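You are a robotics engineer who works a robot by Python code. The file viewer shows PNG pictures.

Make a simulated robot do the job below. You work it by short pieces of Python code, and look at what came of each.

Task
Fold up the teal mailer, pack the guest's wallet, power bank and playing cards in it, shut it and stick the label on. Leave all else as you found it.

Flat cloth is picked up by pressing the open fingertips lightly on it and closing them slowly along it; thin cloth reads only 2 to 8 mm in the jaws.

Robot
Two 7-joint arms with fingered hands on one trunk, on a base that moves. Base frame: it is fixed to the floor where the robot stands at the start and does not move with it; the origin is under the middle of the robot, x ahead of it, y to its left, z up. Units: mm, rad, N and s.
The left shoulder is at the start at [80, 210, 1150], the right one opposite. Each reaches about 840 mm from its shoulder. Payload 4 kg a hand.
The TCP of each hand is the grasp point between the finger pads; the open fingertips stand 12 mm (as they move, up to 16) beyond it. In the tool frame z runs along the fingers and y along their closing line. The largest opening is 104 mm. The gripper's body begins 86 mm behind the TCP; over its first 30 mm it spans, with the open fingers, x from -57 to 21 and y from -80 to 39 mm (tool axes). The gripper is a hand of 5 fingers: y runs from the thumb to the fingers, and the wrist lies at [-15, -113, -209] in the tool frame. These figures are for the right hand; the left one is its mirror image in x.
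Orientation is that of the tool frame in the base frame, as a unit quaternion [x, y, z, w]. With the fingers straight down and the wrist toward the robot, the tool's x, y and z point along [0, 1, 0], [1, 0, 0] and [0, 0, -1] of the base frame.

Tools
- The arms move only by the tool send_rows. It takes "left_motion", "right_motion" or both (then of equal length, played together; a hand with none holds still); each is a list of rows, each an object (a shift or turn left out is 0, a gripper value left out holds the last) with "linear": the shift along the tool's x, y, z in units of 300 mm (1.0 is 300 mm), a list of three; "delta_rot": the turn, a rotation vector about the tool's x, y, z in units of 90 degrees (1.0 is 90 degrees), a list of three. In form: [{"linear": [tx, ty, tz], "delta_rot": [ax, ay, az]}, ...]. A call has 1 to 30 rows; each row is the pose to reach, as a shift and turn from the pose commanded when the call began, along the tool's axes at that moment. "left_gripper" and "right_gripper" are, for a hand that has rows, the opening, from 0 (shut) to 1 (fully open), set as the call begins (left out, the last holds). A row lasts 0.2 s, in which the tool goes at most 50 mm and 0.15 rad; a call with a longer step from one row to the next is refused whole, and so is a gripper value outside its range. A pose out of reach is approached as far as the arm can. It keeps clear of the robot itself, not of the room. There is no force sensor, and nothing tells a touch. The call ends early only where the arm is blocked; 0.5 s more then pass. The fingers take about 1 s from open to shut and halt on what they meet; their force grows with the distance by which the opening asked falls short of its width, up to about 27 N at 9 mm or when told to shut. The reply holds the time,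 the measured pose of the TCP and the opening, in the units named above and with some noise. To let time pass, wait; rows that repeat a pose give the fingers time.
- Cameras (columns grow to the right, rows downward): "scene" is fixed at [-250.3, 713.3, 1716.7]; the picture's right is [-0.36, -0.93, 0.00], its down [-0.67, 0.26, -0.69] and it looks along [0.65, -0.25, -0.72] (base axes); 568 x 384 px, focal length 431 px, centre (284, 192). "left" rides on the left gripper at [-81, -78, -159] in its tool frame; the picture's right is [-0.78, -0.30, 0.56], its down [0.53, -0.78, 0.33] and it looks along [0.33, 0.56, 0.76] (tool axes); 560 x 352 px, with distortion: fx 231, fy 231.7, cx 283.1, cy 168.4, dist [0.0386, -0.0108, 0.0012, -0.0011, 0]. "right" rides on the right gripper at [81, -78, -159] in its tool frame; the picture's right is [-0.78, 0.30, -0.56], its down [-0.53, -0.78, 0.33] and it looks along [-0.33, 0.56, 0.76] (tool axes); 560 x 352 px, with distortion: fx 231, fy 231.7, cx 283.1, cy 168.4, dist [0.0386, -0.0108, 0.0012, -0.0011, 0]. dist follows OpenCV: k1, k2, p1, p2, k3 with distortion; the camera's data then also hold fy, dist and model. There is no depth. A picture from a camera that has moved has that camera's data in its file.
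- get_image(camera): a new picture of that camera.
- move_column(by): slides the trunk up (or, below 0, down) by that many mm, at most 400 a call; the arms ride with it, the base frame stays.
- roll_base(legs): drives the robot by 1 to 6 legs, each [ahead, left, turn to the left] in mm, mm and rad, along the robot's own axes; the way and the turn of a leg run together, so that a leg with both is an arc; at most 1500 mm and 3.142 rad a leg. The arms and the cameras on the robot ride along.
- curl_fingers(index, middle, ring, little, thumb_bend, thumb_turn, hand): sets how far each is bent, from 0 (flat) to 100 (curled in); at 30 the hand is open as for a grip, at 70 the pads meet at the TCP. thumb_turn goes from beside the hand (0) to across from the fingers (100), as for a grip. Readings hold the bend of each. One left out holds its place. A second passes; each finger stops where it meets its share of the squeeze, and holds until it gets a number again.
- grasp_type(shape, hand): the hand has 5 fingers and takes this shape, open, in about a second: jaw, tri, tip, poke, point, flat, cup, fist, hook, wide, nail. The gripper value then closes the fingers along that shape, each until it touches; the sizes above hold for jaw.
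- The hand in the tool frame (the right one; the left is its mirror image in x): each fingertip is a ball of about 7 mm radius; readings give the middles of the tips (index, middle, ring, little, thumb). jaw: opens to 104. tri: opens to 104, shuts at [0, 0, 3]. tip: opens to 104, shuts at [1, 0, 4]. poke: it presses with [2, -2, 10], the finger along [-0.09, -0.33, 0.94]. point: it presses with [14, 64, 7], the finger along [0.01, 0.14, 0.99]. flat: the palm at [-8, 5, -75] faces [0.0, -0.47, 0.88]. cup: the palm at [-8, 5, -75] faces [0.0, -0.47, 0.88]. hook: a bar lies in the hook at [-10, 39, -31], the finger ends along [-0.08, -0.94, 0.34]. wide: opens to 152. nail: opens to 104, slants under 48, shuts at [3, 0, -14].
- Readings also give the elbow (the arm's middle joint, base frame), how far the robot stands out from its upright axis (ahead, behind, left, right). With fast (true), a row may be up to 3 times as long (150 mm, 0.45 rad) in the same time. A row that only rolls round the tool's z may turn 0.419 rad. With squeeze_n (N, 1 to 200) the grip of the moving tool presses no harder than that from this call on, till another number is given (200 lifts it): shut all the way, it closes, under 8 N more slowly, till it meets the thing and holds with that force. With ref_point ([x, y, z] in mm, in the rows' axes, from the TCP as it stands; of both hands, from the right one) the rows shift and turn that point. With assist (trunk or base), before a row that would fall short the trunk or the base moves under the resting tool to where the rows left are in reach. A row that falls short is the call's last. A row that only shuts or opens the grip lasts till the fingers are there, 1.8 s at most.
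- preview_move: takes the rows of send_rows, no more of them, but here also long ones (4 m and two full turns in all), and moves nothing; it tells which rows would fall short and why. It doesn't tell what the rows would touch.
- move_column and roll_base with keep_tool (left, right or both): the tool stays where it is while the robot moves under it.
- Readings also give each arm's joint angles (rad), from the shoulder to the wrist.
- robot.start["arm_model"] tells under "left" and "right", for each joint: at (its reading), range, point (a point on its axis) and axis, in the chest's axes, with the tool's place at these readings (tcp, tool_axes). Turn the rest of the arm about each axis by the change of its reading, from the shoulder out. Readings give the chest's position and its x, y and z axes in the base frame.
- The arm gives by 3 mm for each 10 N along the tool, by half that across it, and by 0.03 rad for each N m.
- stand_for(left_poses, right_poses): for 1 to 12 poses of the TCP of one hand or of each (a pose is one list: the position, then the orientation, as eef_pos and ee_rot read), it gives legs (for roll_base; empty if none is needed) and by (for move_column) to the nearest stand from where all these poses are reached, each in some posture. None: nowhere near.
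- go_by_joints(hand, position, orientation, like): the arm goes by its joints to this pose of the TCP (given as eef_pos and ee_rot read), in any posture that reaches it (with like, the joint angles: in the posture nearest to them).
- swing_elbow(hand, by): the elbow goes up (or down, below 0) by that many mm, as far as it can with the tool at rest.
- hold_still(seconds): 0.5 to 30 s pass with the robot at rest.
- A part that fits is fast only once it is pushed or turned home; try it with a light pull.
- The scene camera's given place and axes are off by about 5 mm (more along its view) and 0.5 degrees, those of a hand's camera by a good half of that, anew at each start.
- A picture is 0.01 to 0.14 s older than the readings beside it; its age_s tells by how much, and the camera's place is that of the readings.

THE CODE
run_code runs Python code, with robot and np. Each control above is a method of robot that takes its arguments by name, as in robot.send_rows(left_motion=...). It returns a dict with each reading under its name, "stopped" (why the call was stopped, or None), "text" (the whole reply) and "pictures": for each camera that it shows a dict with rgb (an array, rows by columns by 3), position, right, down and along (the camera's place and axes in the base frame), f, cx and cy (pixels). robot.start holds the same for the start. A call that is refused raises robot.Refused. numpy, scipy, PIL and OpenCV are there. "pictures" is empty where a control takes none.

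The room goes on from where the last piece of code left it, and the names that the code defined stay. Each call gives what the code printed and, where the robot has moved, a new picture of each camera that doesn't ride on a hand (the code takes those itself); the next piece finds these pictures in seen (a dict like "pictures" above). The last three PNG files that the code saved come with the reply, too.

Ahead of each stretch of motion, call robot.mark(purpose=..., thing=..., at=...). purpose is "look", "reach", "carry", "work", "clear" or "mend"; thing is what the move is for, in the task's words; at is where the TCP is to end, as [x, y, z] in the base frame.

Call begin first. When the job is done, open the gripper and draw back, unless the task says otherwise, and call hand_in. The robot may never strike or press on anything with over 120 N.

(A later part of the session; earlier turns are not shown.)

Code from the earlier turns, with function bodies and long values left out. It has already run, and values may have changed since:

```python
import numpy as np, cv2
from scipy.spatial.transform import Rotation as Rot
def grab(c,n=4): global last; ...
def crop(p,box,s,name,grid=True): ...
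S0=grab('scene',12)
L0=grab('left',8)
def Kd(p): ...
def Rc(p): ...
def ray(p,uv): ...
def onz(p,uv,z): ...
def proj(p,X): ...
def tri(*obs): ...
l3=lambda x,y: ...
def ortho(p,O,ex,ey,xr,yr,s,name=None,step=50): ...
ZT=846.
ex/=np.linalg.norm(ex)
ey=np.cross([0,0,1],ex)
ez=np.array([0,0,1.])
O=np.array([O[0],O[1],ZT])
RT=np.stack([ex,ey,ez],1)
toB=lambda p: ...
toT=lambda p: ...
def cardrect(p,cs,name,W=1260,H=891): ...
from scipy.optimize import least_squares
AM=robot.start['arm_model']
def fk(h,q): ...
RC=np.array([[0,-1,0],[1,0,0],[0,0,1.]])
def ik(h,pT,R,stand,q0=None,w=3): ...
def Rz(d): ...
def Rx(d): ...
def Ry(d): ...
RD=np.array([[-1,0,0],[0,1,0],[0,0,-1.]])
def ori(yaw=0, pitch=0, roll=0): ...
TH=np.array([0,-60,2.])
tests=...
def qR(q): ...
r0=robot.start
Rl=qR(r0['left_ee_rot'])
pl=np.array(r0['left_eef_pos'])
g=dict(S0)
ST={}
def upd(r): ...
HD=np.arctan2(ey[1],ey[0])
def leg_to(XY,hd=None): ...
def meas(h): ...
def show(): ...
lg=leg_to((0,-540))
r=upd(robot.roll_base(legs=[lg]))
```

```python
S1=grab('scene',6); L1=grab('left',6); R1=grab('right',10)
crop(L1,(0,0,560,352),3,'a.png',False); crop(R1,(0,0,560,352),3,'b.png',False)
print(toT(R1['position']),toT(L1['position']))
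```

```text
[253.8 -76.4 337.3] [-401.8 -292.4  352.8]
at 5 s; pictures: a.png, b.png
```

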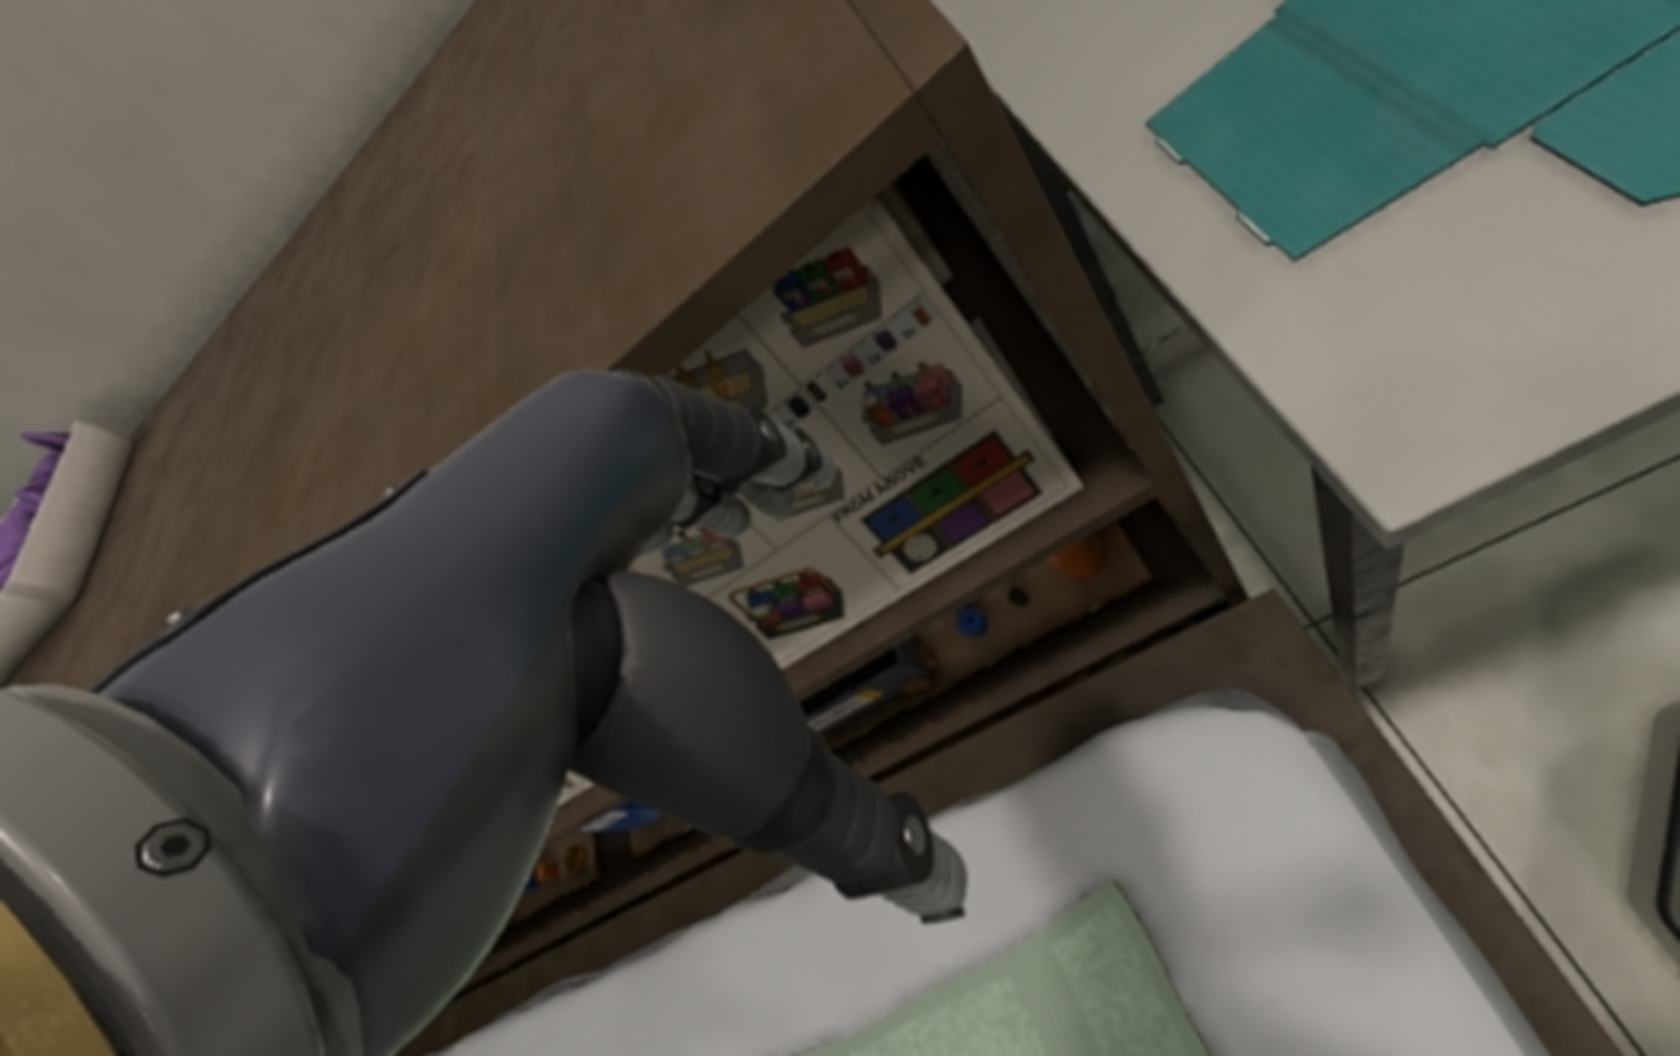

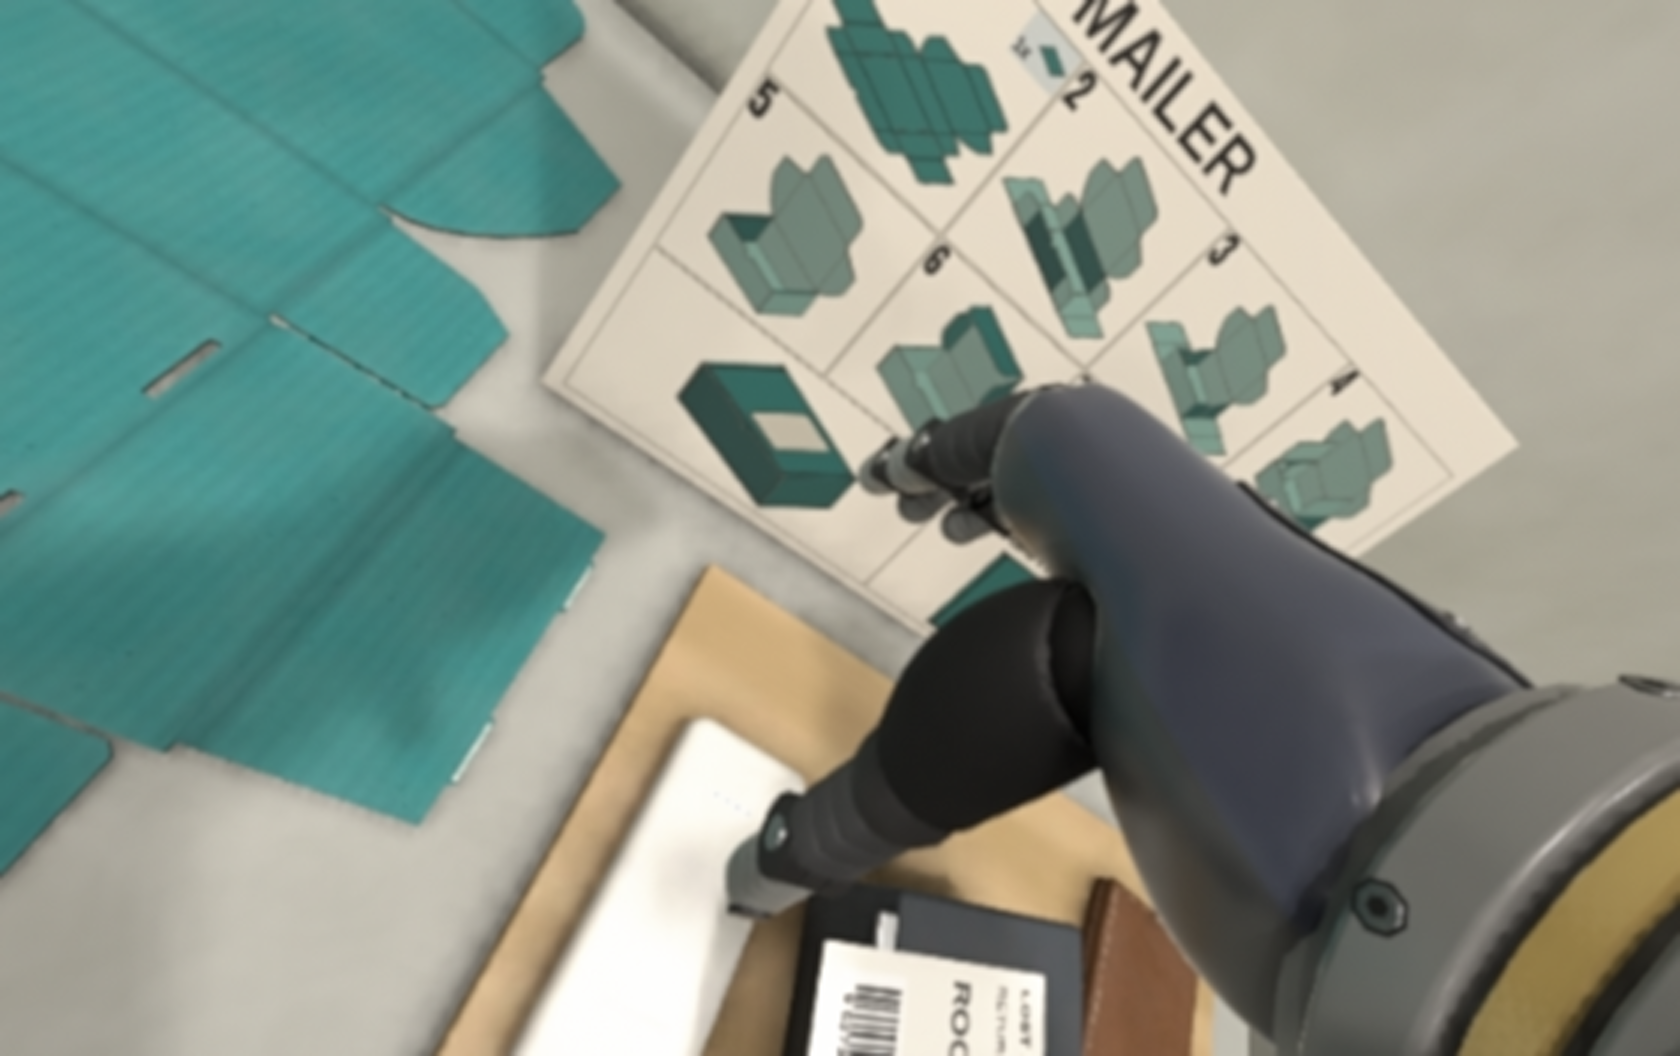

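```python
o,v=ray(L1,l3(965,43)); o=toT(o); v=v@RT; print('shelf corner',o+v*(-376-o[0])/v[0])
obs={
'R_in_back':[(S0,(244,173.8)),(L0,l3(835,274)),(R1,l3(605,538))],
'R_in_front':[(L0,l3(980,346)),(R1,l3(417,825))],
'flapR':[(S0,(173.6,158.3)),(L0,l3(632,309)),(R1,l3(621,186))],
'earBR':[(S0,(204.5,178.5)),(L0,l3(708,353)),(R1,l3(508,335))],
'L_in_back':[(S0,(60.3,296.2)),(L1,l3(1146,124))],
'L_in_front':[(S0,(90.8,337.7)),(L1,l3(1296,259))],
'earFL':[(S0,(146.7,329)),(L1,l3(1644,204))],
'tray':[(S0,(254.7,162)),(L0,l3(863,200)),(R1,l3(710,566))],
'card':[(S0,(214.5,175.8)),(L0,l3(735,326)),(R1,l3(544,383))]}
for k,v in obs.items():
    X,e=tri(*v); print(k,toT(X),np.round(e,1))
ortho(R1,O+2*ez,ex,ey,(-50,450),(-130,330),3,'a.png')

from scipy.interpolate import PchipInterpolator, CubicSpline
from scipy.spatial.transform import RotationSpline, Slerp
CMD={}
def sync(h):
    p,R=meas(h); CMD[h]=(p.copy(),R.copy())
def dense(h,keys,ref=None,smooth=True,start=None):
    # keys: list of (point, R); the point is where tool point ref is to be
    ref=np.zeros(3) if ref is None else np.array(ref,float)
    p0,R0=start or CMD[h]
    Ps=[p0+R0@ref]+[np.array(k[0],float) for k in keys]; Rs=[R0]
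    for k in keys: Rs.append(Rs[-1] if k[1] is None else k[1])
    u=[0]
    for i in range(1,len(Ps)):
        u.append(u[-1]+max(np.linalg.norm(Ps[i]-Ps[i-1]),300*Rot.from_matrix(Rs[i-1].T@Rs[i]).magnitude(),1e-2))
    u=np.array(u); t=np.linspace(0,u[-1],400)
    Pp=PchipInterpolator(u,np.array(Ps))(t) if smooth and len(Ps)>2 else np.stack([np.interp(t,u,np.array(Ps)[:,j]) for j in range(3)],1)
    Rr=Slerp(u,Rot.from_matrix(np.array(Rs)))(np.clip(t,0,u[-1])).as_matrix()
    return Pp-Rr@ref,Rr
def arclen(D,v,w):
    P_,R_=D; dp=np.linalg.norm(np.diff(P_,axis=0),axis=1)/v
    dr=Rot.from_matrix(np.einsum('nji,njk->nik',R_[:-1],R_[1:])).magnitude()/w
    return np.r_[0,np.cumsum(np.maximum(dp,dr)+1e-9)]
def ease(n,a=0.2):
    t=(np.arange(n)+.5)/n; vv=np.minimum(1,np.minimum(0.45+0.55*t/a,0.3+0.7*(1-t)/a)) if n>2 else np.ones(n)
    return np.cumsum(vv)/vv.sum()
def sample(D,n,v,w):
    s=arclen(D,v,w); f=np.interp(ease(n)*s[-1],s,np.arange(len(s)))
    i=np.minimum(f.astype(int),len(s)-2); a=f-i
    return [(D[0][j]*(1-b)+D[0][j+1]*b, D[1][j]@Rot.from_rotvec(b*Rot.from_matrix(D[1][j].T@D[1][j+1]).as_rotvec()).as_matrix()) for j,b in zip(i,a)]
def plan(left=None,right=None,v=45,w=0.14,n=None):
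    Ds={h:D for h,D in(('left',left),('right',right)) if D is not None}
    L=max(arclen(D,v,w)[-1] for D in Ds.values()); m=max(1,int(np.ceil(L)))
    while np.max(np.diff(np.r_[0,ease(m)]))*L>1.0: m+=1
    m=max(m,n or 0)
    return {h:sample(D,m,v,w) for h,D in Ds.items()}
def rows_of(h,poses):
    p0,R0=CMD[h]
    return [{'linear':(R0.T@(p-p0)/300).tolist(),'delta_rot':(Rot.from_matrix(R0.T@R).as_rotvec()/(np.pi/2)).tolist()} for p,R in poses]
def prev(pl):
    n=len(next(iter(pl.values()))); idx=np.unique(np.linspace(0,n-1,min(n,30)).round().astype(int))
    r=robot.preview_move(**{h+'_motion':rows_of(h,[ps[i] for i in idx]) for h,ps in pl.items()}); print('preview',n,'rows:',r['text'][:900])
import re
def run(pl,lg=None,rg=None,quiet=False,**kw):
    n=len(next(iter(pl.values()))); k=int(np.ceil(n/30)); cuts=np.linspace(0,n,k+1).round().astype(int)
    for a,b in zip(cuts[:-1],cuts[1:]):
        args={h+'_motion':rows_of(h,ps[a:b]) for h,ps in pl.items()}
        if a==0:
            if lg is not None: args['left_gripper']=lg
            if rg is not None: args['right_gripper']=rg
        r=upd(robot.send_rows(**args,**kw))
        for h,ps in pl.items(): CMD[h]=ps[b-1]
        extra=[l for l in r['text'].split('\n') if l.split(':')[0] not in robot.start]
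        if extra: print('  >>',extra)
        if r['stopped']:
            print('STOPPED',r['stopped'])
            for h in pl: sync(h)
            break
    if not quiet: rep(pl.keys())
    return r
def rep(hs=('left','right')):
    for h in hs:
        p,R=meas(h); print(h,'at',p,'err',p-CMD[h][0],'rot err deg',np.degrees(Rot.from_matrix(R@CMD[h][1].T).as_rotvec()),'w',ST[h+'_width'],'elb',toT(ST[h+'_elbow']),'q',np.round(ST[h+'_joint angles'],2).tolist())
def tips(h):
    p,R=meas(h); return p+np.array(ST[h+'_fingertips'])@R.T
def mark(purpose,thing,at): robot.mark(purpose=purpose,thing=thing,at=toB(at).tolist())
sync('left');sync('right')
```

```text
shelf corner [-376.  -107.1  236.3]
R_in_back [281.8  70.    1. ] [2.9 1.2 3.6]
R_in_front [280.9 -69.4   0.6] [1.2 1.2]
flapR [179.1 277.9  -4.1] [2.  3.6 5. ]
earBR [188.7 138.1   0.4] [1.7 2.9 4.3]
L_in_back [-280.2   73.1   -1.2] [1.2 1.2]
L_in_front [-279.7  -67.1   -2.5] [0.8 0.8]
earFL [-185.5 -134.5   -3.1] [0.6 0.6]
tray [333.6  81.9   7.5] [1.1 2.3 3.2]
card [215.7 124.7   2.9] [1.9 2.6 4.3]
at 5 s; pictures: a.png
```

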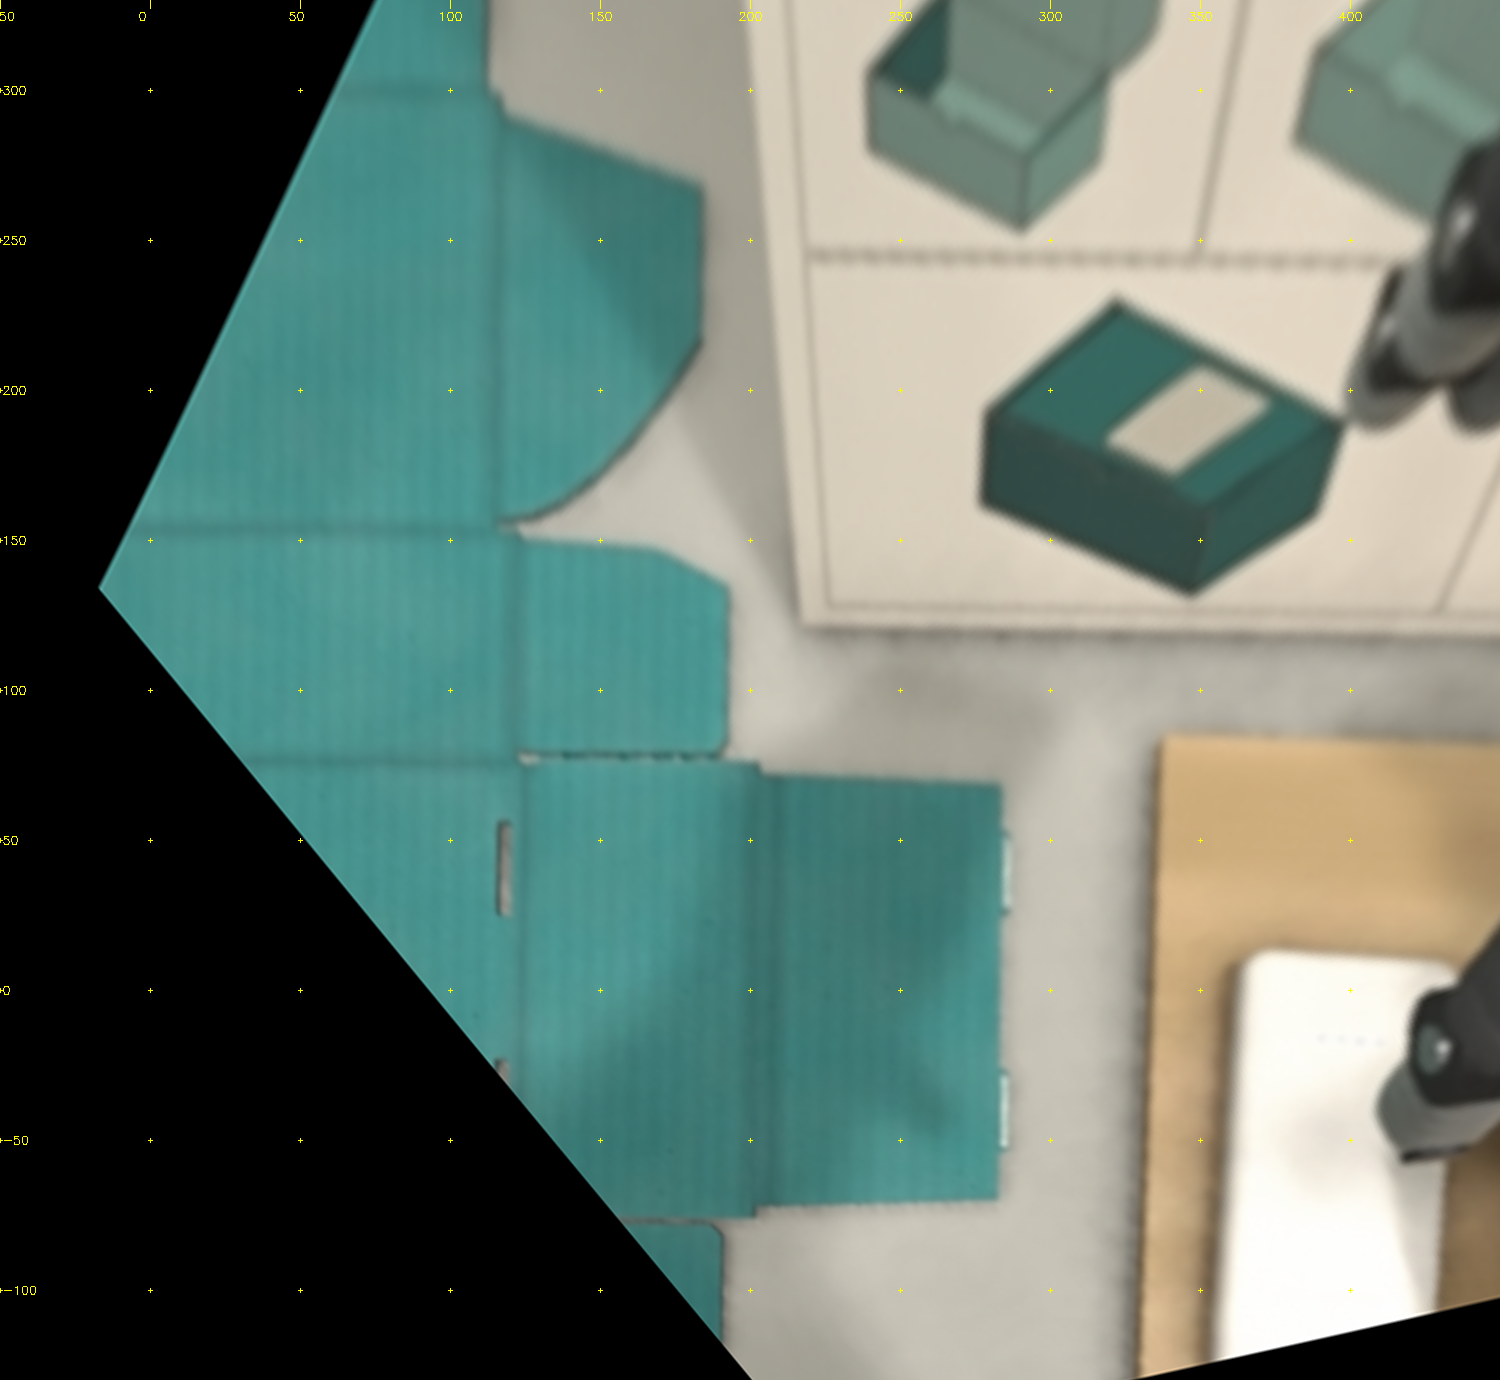

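```python
RL=ori(-55,50)
pl=plan(left=dense('left',[([-290,-190,150],ori(-25,25)),(np.array([-175,70,60])-RL@TH,RL)]),
        right=dense('right',[([120,-50,110],ori(0,0)),([0,-62,24],ori(0,0))]))
prev(pl)
for p,R in pl['left']: print(p,p+R@[15,-113,-209],p+R@[43,57,-19])
```

```text
preview 14 rows: every row is in reach
left fingertips at the last pose, as now bent (base frame): [[512.0, 862.0, 996.0], [522.0, 876.0, 996.0], [529.0, 891.0, 999.0], [522.0, 913.0, 1009.0], [450.0, 906.0, 907.0]]
right fingertips at the last pose, as now bent (base frame): [[452.0, 722.0, 867.0], [459.0, 707.0, 866.0], [466.0, 691.0, 870.0], [471.0, 677.0, 889.0], [347.0, 669.0, 868.0]]
[-459.6 -214.9  187.4] [-481.9 -336.2  391.1] [-500.6 -157.1  208.4]
[-427.2 -213.3  180.7] [-459.9 -345.2  376.1] [-464.8 -154.5  204.8]
[-386.4 -209.5  172.1] [-433.8 -353.6  355.5] [-419.6 -149.9  200.4]
[-343.7 -203.1  162.8] [-408.9 -358.5  330.9] [-371.8 -143.5  196.1]
[-306.6 -194.9  154.2] [-390.6 -358.5  305.3] [-329.7 -136.2  192.7]
[-271.7 -181.7  145.2] [-377.2 -347.8  279.2] [-290.6 -124.3  187.8]
[-238.1 -154.   136.4] [-364.6 -317.1  255. ] [-254.1  -97.7  181.4]
[-211.5 -119.1  129.3] [-355.1 -277.5  234. ] [-225.2  -63.9  176.5]
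[-190.3  -80.4  123.3] [-348.3 -232.9  215.4] [-202.1  -26.6  172.6]
[-173.5  -39.5  118.3] [-343.9 -185.2  198.5] [-183.7   13.   169.4]
[-160.6    2.8  114.1] [-341.7 -135.3  183. ] [-169.3   53.9  166.8]
[-151.6   42.9  110.7] [-341.6  -87.8  169.7] [-159.3   92.5  164.9]
[-146.9   72.5  108.5] [-342.7  -52.5  160.6] [-153.9  121.1  163.7]
[-144.7   91.2  107.2] [-343.9  -30.   155. ] [-151.2  139.1  163.1]
at 5 s; pictures: scene
```

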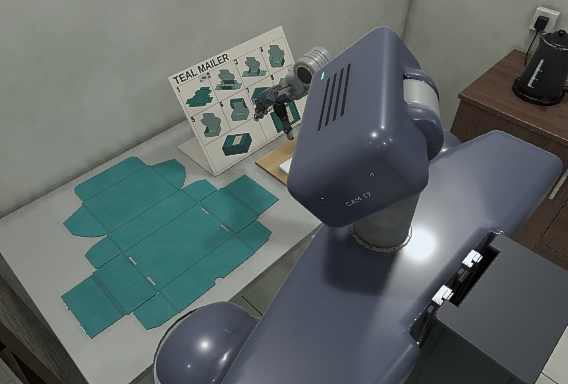

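```python
RL=ori(-35,48)
pl=plan(left=dense('left',[([-270,-205,160],ori(-10,20)),(np.array([-172,70,60])-RL@TH,RL)]),
        right=dense('right',[([120,-50,110],ori(0,0)),([0,-62,24],ori(0,0))]))
for p,R in pl['left'][::2]+pl['left'][-1:]: print(p,p+R@[15,-113,-209],p+R@[43,57,-19])
mark('reach','teal mailer',[0,-62,24])
r=run(pl,rg=0.4)
print(ST['right_fingertips'],ST['right_bend'],ST['chest position'])
L2=grab('left',6); R2=grab('right',6)
crop(L2,(0,0,560,352),3,'a.png',False); crop(R2,(0,0,560,352),3,'b.png',False)
```

```text
[-460.2 -215.2  189.6] [-477.5 -334.2  395.1] [-502.7 -158.3  210.1]
[-390.  -213.7  180.9] [-415.1 -350.9  373.8] [-429.9 -157.1  206.5]
[-304.5 -208.9  167.8] [-342.2 -369.6  339.3] [-340.7 -153.7  200.9]
[-229.3 -179.9  148.1] [-298.6 -362.   284.9] [-260.  -127.1  189.6]
[-186.4 -106.7  133.3] [-284.1 -294.4  242.3] [-213.2  -55.9  179.8]
[-162.3  -24.4  121.4] [-281.5 -211.7  207.5] [-186.5   23.9  171.8]
[-151.4   55.8  111.4] [-287.5 -127.9  177.8] [-173.8  101.6  164.9]
[-149.8  101.7  105.9] [-294.6  -78.9  161.8] [-171.3  146.   161. ]
[-149.8  101.7  105.9] [-294.6  -78.9  161.8] [-171.3  146.   161. ]
  >> ["left joints allow a turn about the tool's z of: [2.618, -0.175]", "right joints allow a turn about the tool's z of: [0.698, -3.665]"]
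left at [-152.2  100.8  105.4] err [-2.4 -0.8 -0.5] rot err deg [0.  0.2 0.1] w 103.7 elb [-322.9 -374.1   95.8] q [0.84, 0.57, -0.92, 1.39, 1.6, -0.6, -1.13]
right at [ -1.3 -61.1  24.3] err [-1.3  0.9  0.3] rot err deg [-0.2 -0.1 -0.1] w 41.9 elb [ 264.6 -285.   113.1] q [0.16, 0.67, -1.12, 1.68, 0.07, -1.61, 1.0]
[[6.1, 27.7, 4.5], [-11.5, 27.6, 3.9], [-26.4, 29.1, -0.3], [-42.7, 30.1, -12.0], [0.1, -28.4, 2.8]] [54.0, 54.0, 54.0, 54.0, 53.0, 100.0] [-30.5, 488.3, 1198.8]
at 9 s; pictures: scene, a.png, b.png
```

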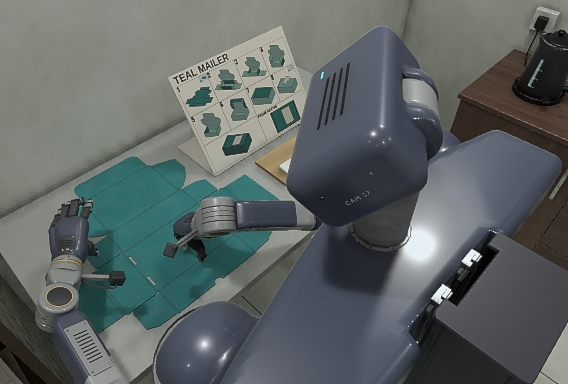

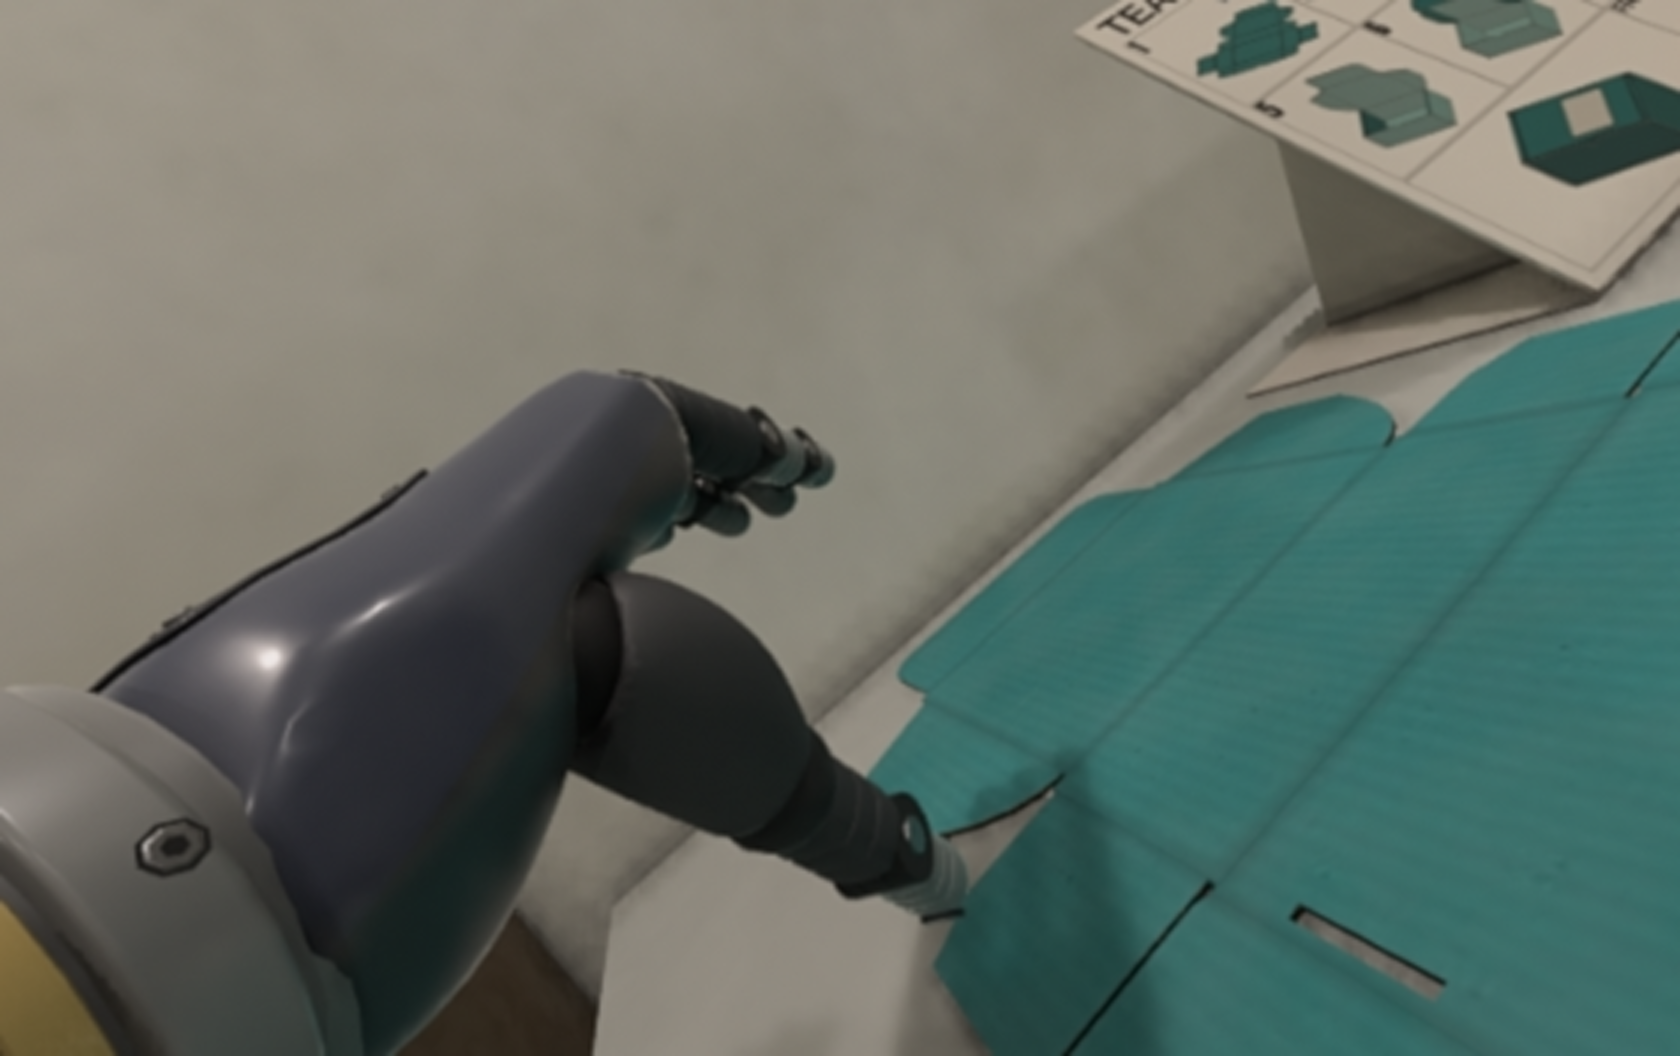

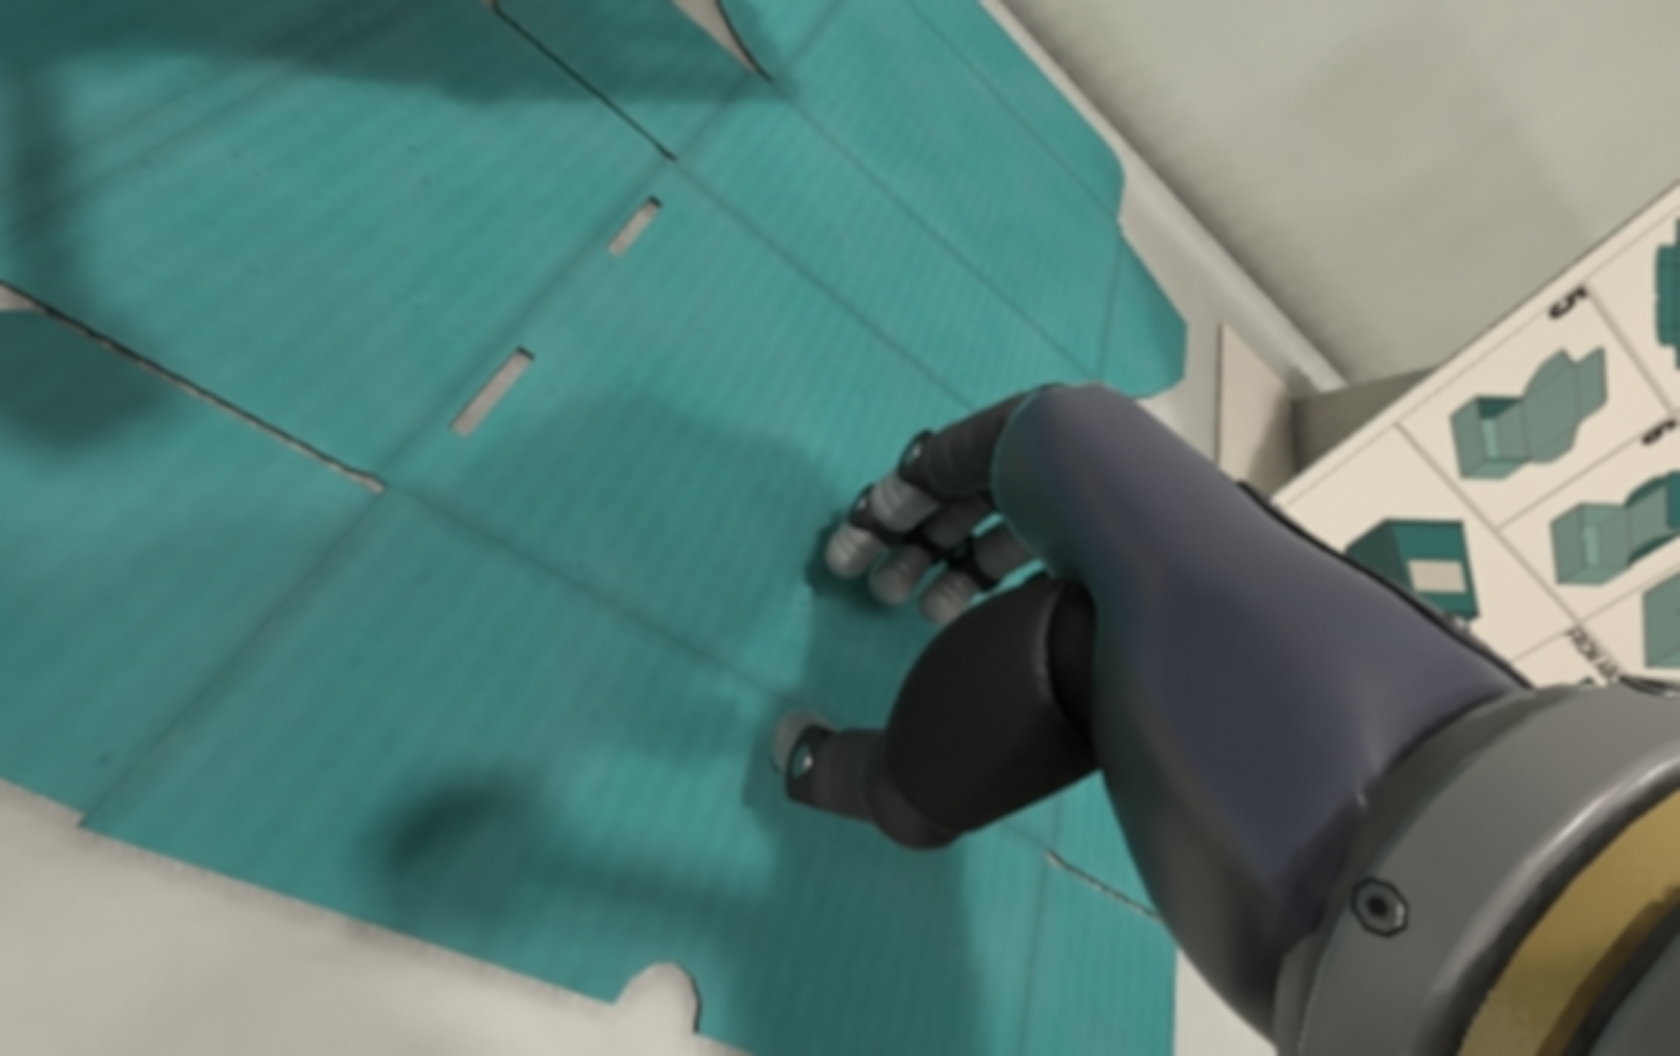

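```python
mark('reach','teal mailer',[0,-62,9])
r=run(plan(right=dense('right',[([0,-62,9],None)]),v=7))
print(ST['right_fingertips'],ST['right_bend']); print(tips('right'))
```

```text
>> ["right joints allow a turn about the tool's z of: [0.873, -3.665]"]
right at [ -0.7 -61.2  10.1] err [-0.7  0.8  1.1] rot err deg [-0.2 -0.1 -0.1] w 41.9 elb [ 267.1 -294.3  111.8] q [0.18, 0.64, -1.14, 1.66, 0.04, -1.57, 1.0]
[[6.1, 27.7, 4.5], [-11.5, 27.6, 3.9], [-26.4, 29.1, -0.3], [-42.7, 30.1, -12.0], [0.1, -28.4, 2.8]] [54.0, 54.0, 54.0, 54.0, 53.0, 100.0]
[[ -6.7 -33.5   5.5]
 [ 10.9 -33.6   6.1]
 [ 25.8 -32.1  10.4]
 [ 42.  -31.1  22.1]
 [ -0.9 -89.6   7.4]]
at 10 s; pictures: scene
```

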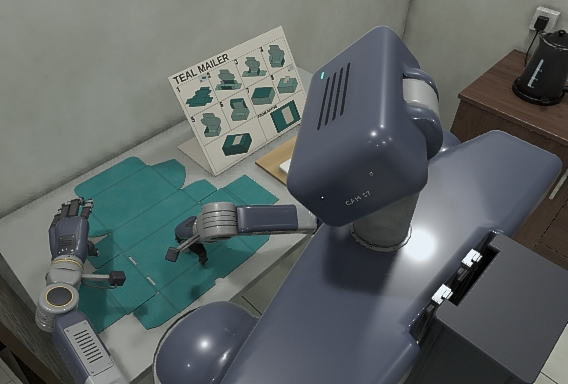

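```python
R3=grab('right',6)
crop(R3,(220,130,380,300),7,'a.png')
OB={'A':[('S0',(132,260.3)),('R2',l3(635,226)),('L2',l3(1370,951))],
'B':[('S0',(150.6,280.3)),('R2',l3(492,392)),('L0',l3(562,855))],
'C':[('S0',(204.7,210.5)),('R1',l3(181,368))],
'D':[('S0',(224.3,227.2)),('L0',l3(773,561))],
'E':[('S0',(178.8,312.3)),('R2',l3(80,826)),('L0',l3(630,1048))],
'F':[('S0',(214.8,283.8)),('R2',l3(613,1002)),('L0',l3(750,885))],
'G':[('S0',(121.5,252.5)),('R2',l3(671,156)),('L2',l3(1210,887))],
'H':[('S0',(84.2,255)),('L2',l3(935,965))],
'I':[('S0',(198.5,202)),('L2',l3(1630,394)),('R1',l3(275,319))],
'K':[('S0',(173.6,158.3)),('R2',l3(1187,325)),('R1',l3(621,186)),('L0',l3(632,309)),('L2',l3(1342,394))],
'L':[('S0',(157.3,291.7)),('R2',l3(379,487)),('L0',l3(576,921))],
'Rb':[('S0',(244,173.8)),('L0',l3(835,274)),('R1',l3(605,538))],
'Rf':[('L0',l3(980,346)),('R1',l3(417,825))],
'eBR':[('S0',(204.5,178.5)),('L0',l3(708,353)),('R1',l3(508,335))],
'Lb':[('S0',(60.3,296.2)),('L1',l3(1146,124))],
'Lf':[('S0',(90.8,337.7)),('L1',l3(1296,259))],
'eFL':[('S0',(146.7,329)),('L1',l3(1644,204))],
'card':[('S0',(214.5,175.8)),('L0',l3(735,326)),('R1',l3(544,383)),('L2',l3(1598,292))],
'cardtop':[('S0',(166.7,77.2)),('L2',l3(1074,35))],
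'cardtop2':[('S0',(280.5,25)),('R1',l3(1519,444))],
}
VW=dict(S0=S0,L0=L0,L1=L1,L2=L2,R1=R1,R2=R2)
def corr(p,c):
    q=dict(p); R=Rc(p); q['position']=np.array(p['position'])+R.T@c[:3]
    R2_=Rot.from_rotvec(c[3:]).as_matrix()@R; q['right'],q['down'],q['along']=R2_; return q
keys=list(OB); X0=np.array([toT(tri(*[(VW[n],uv) for n,uv in OB[k]])[0]) for k in keys])
def res(x):
    cs={'S':x[0:6],'L':x[6:12],'R':x[12:18]}; z=x[18]; X=x[19:].reshape(-1,3); r=[]
    V={n:corr(p,cs[n[0]]) for n,p in VW.items()}
    for k,Xk in zip(keys,X):
        for n,uv in OB[k]: r+=list((proj(V[n],toB(Xk))[0]-uv)/0.6)
        if not k.startswith('card'): r.append((Xk[2]-z)/0.3)
    r+=list(x[0:6]/np.array([4,4,8,.007,.007,.007]))+list(x[6:12]/np.array([2,2,3,.005,.005,.005]))+list(x[12:18]/np.array([2,2,3,.005,.005,.005]))
    return np.array(r)
s=least_squares(res,np.r_[np.zeros(19),X0.ravel()],loss='soft_l1',x_scale=np.r_[np.tile([1,1,1,.002,.002,.002],3),np.ones(1+X0.size)])
print(s.cost,'z',s.x[18],'sd',np.sqrt(np.linalg.inv(s.jac.T@s.jac)[18,18]))
for i in range(3): print(s.x[6*i:6*i+3],np.degrees(s.x[6*i+3:6*i+6]).round(2).tolist())
for k,X in zip(keys,s.x[19:].reshape(-1,3)): print(k,X)
```

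```text
62.73891141532792 z -4.509399750213217 sd 1.2606340123963875
[ 0.  -0.4  1.8] [0.22, -0.01, -0.21]
[2.2 0.1 3.2] [0.17, -0.06, -0.1]
[-0.3 -1.1 -0. ] [-0.28, 0.31, 0.05]
A [-112.2   42.3   -4.5]
B [-112.7  -38.7   -4.5]
C [111.6  42.8  -4.5]
D [111.5 -38.1  -4.5]
E [-116.8 -152.9   -4.5]
F [ -12.5 -153.    -4.6]
G [-118.    81.7   -4.5]
H [-187.7  141.3   -4.5]
I [118.1  81.5  -4.6]
K [178.3 273.6  -4.5]
L [-118.   -76.1   -4.5]
Rb [281.2  71.   -4.5]
Rf [280.  -68.6  -4.5]
eBR [187.4 139.4  -4.5]
Lb [-280.7   73.    -4.5]
Lf [-280.4  -67.9   -4.5]
eFL [-186.9 -135.5   -4.5]
card [214.7 125.9  -2.4]
cardtop [214.7 276.1 257.6]
cardtop2 [636.9 271.7 258.2]
at 10 s; pictures: a.png
```

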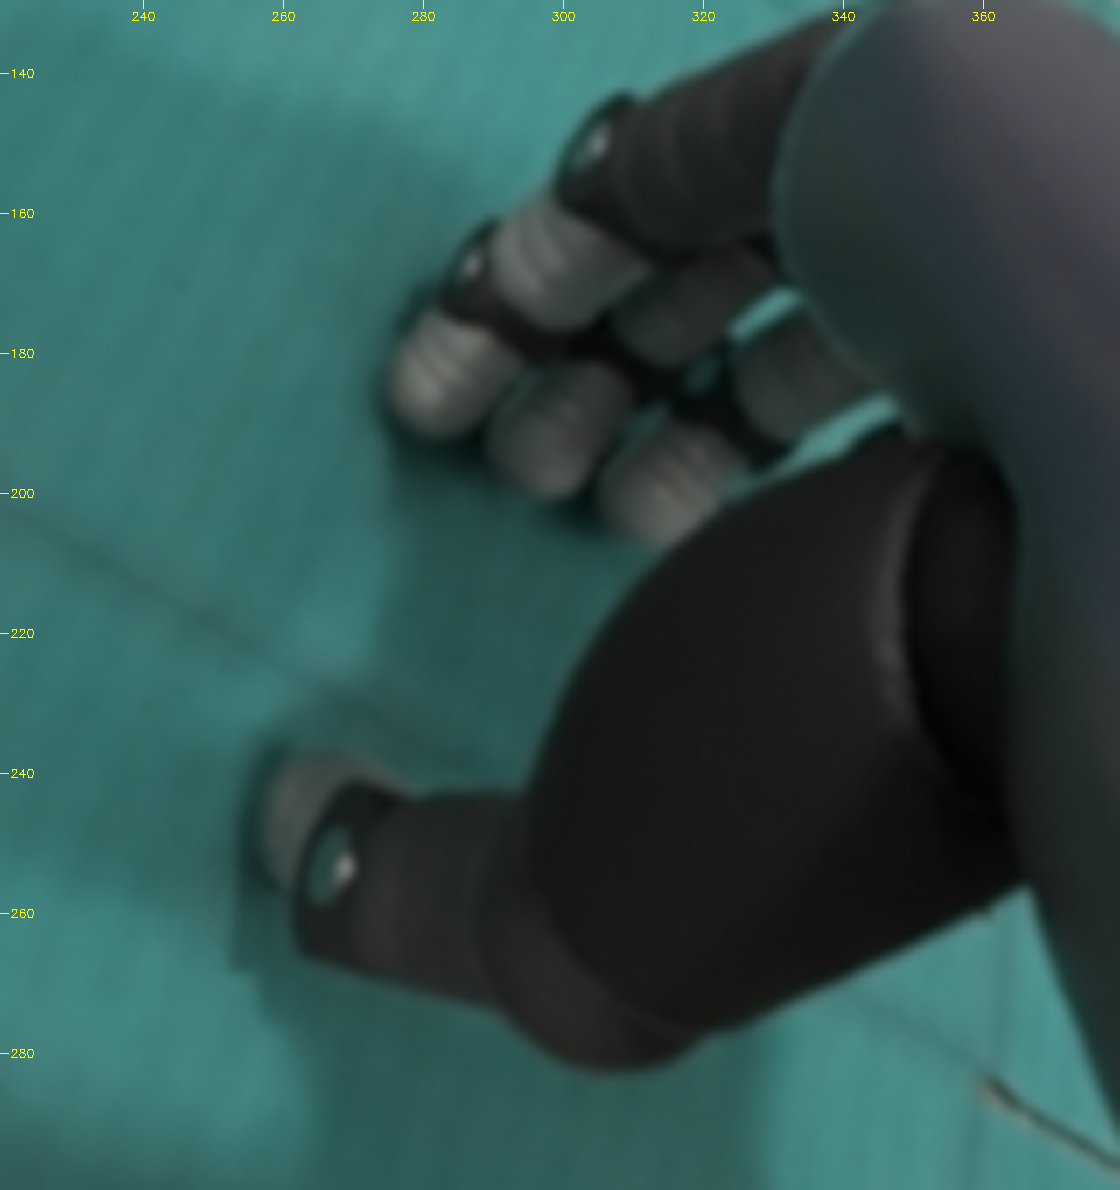

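```python
CC={'scene':s.x[0:6].copy(),'left':s.x[6:12].copy(),'right':s.x[12:18].copy()}
r=run(plan(right=dense('right',[([0,-62,4],None)]),v=3))
print(ST['right_fingertips'],ST['right_bend']); print(tips('right'))
```

```text
>> ["right joints allow a turn about the tool's z of: [0.873, -3.665]"]
right at [ -1.1 -59.7   8.2] err [-1.1  2.3  4.2] rot err deg [ 0.3  0.  -0.3] w 42.4 elb [ 269.  -294.5  109.2] q [0.18, 0.64, -1.14, 1.66, 0.04, -1.56, 1.0]
[[6.4, 27.4, 4.2], [-11.5, 27.6, 3.9], [-26.4, 29.1, -0.3], [-42.7, 30.1, -12.0], [0.0, -28.7, 2.7]] [55.0, 54.0, 54.0, 54.0, 53.0, 100.0]
[[ -7.4 -32.2   4.1]
 [ 10.5 -32.1   4.4]
 [ 25.4 -30.7   8.6]
 [ 41.7 -29.8  20.3]
 [ -1.3 -88.3   5.4]]
at 10 s; pictures: scene
```

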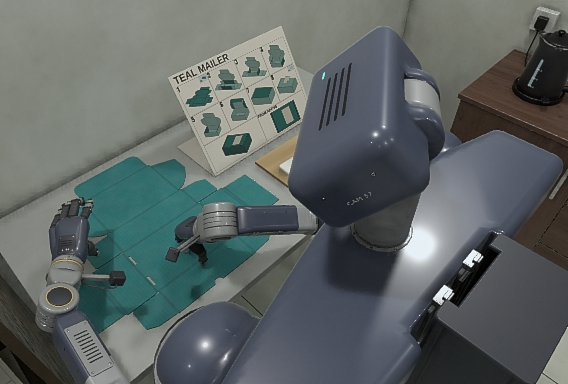

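```python
def res2(x): return np.r_[res(x),(x[18]+3.0)/0.4]
s=least_squares(res2,s.x,loss='soft_l1',x_scale=np.r_[np.tile([1,1,1,.002,.002,.002],3),np.ones(1+X0.size)])
CC={'scene':s.x[0:6].copy(),'left':s.x[6:12].copy(),'right':s.x[12:18].copy()}
XB=dict(zip(keys,s.x[19:].reshape(-1,3))); cen=(XB['A']+XB['B']+XB['C']+XB['D'])/4; print(cen)
sh=np.array([cen[0],cen[1],-4.7]); O=toB(sh); ZT=O[2]
for h in CMD: CMD[h]=(CMD[h][0]-sh,CMD[h][1])
def cam(c,n=4): return corr(grab(c,n),CC[c])
print(CMD['right'][0])
p=CMD['right'][0]
mark('work','teal mailer',p+[0,-82,1])
r=run(plan(right=dense('right',[(p+[0,-10,1],None),(p+[0,-82,1],None)]),v=18))
print(tips('right'))
S=cam('scene'); ortho(S,O+1.7*ez,ex,ey,(-400,400),(-280,350),2,'a.png')
```

```text
[-1.4  2.2 -3.2]
[  1.4 -64.2   8.7]
  >> ["right joints allow a turn about the tool's z of: [0.524, -4.189]"]
right at [   1.6 -140.6   12.5] err [0.3 5.5 2.8] rot err deg [ 0.8  0.2 -0.4] w 44.1 elb [ 272.5 -344.4   86.2] q [0.26, 0.45, -1.3, 1.89, -0.14, -1.69, 1.06]
[[  -4.  -109.8    8.1]
 [  13.3 -113.1    8.9]
 [  28.2 -111.7   13.1]
 [  44.6 -111.    24.7]
 [   1.4 -169.3    9.4]]
at 12 s; pictures: scene, a.png
```

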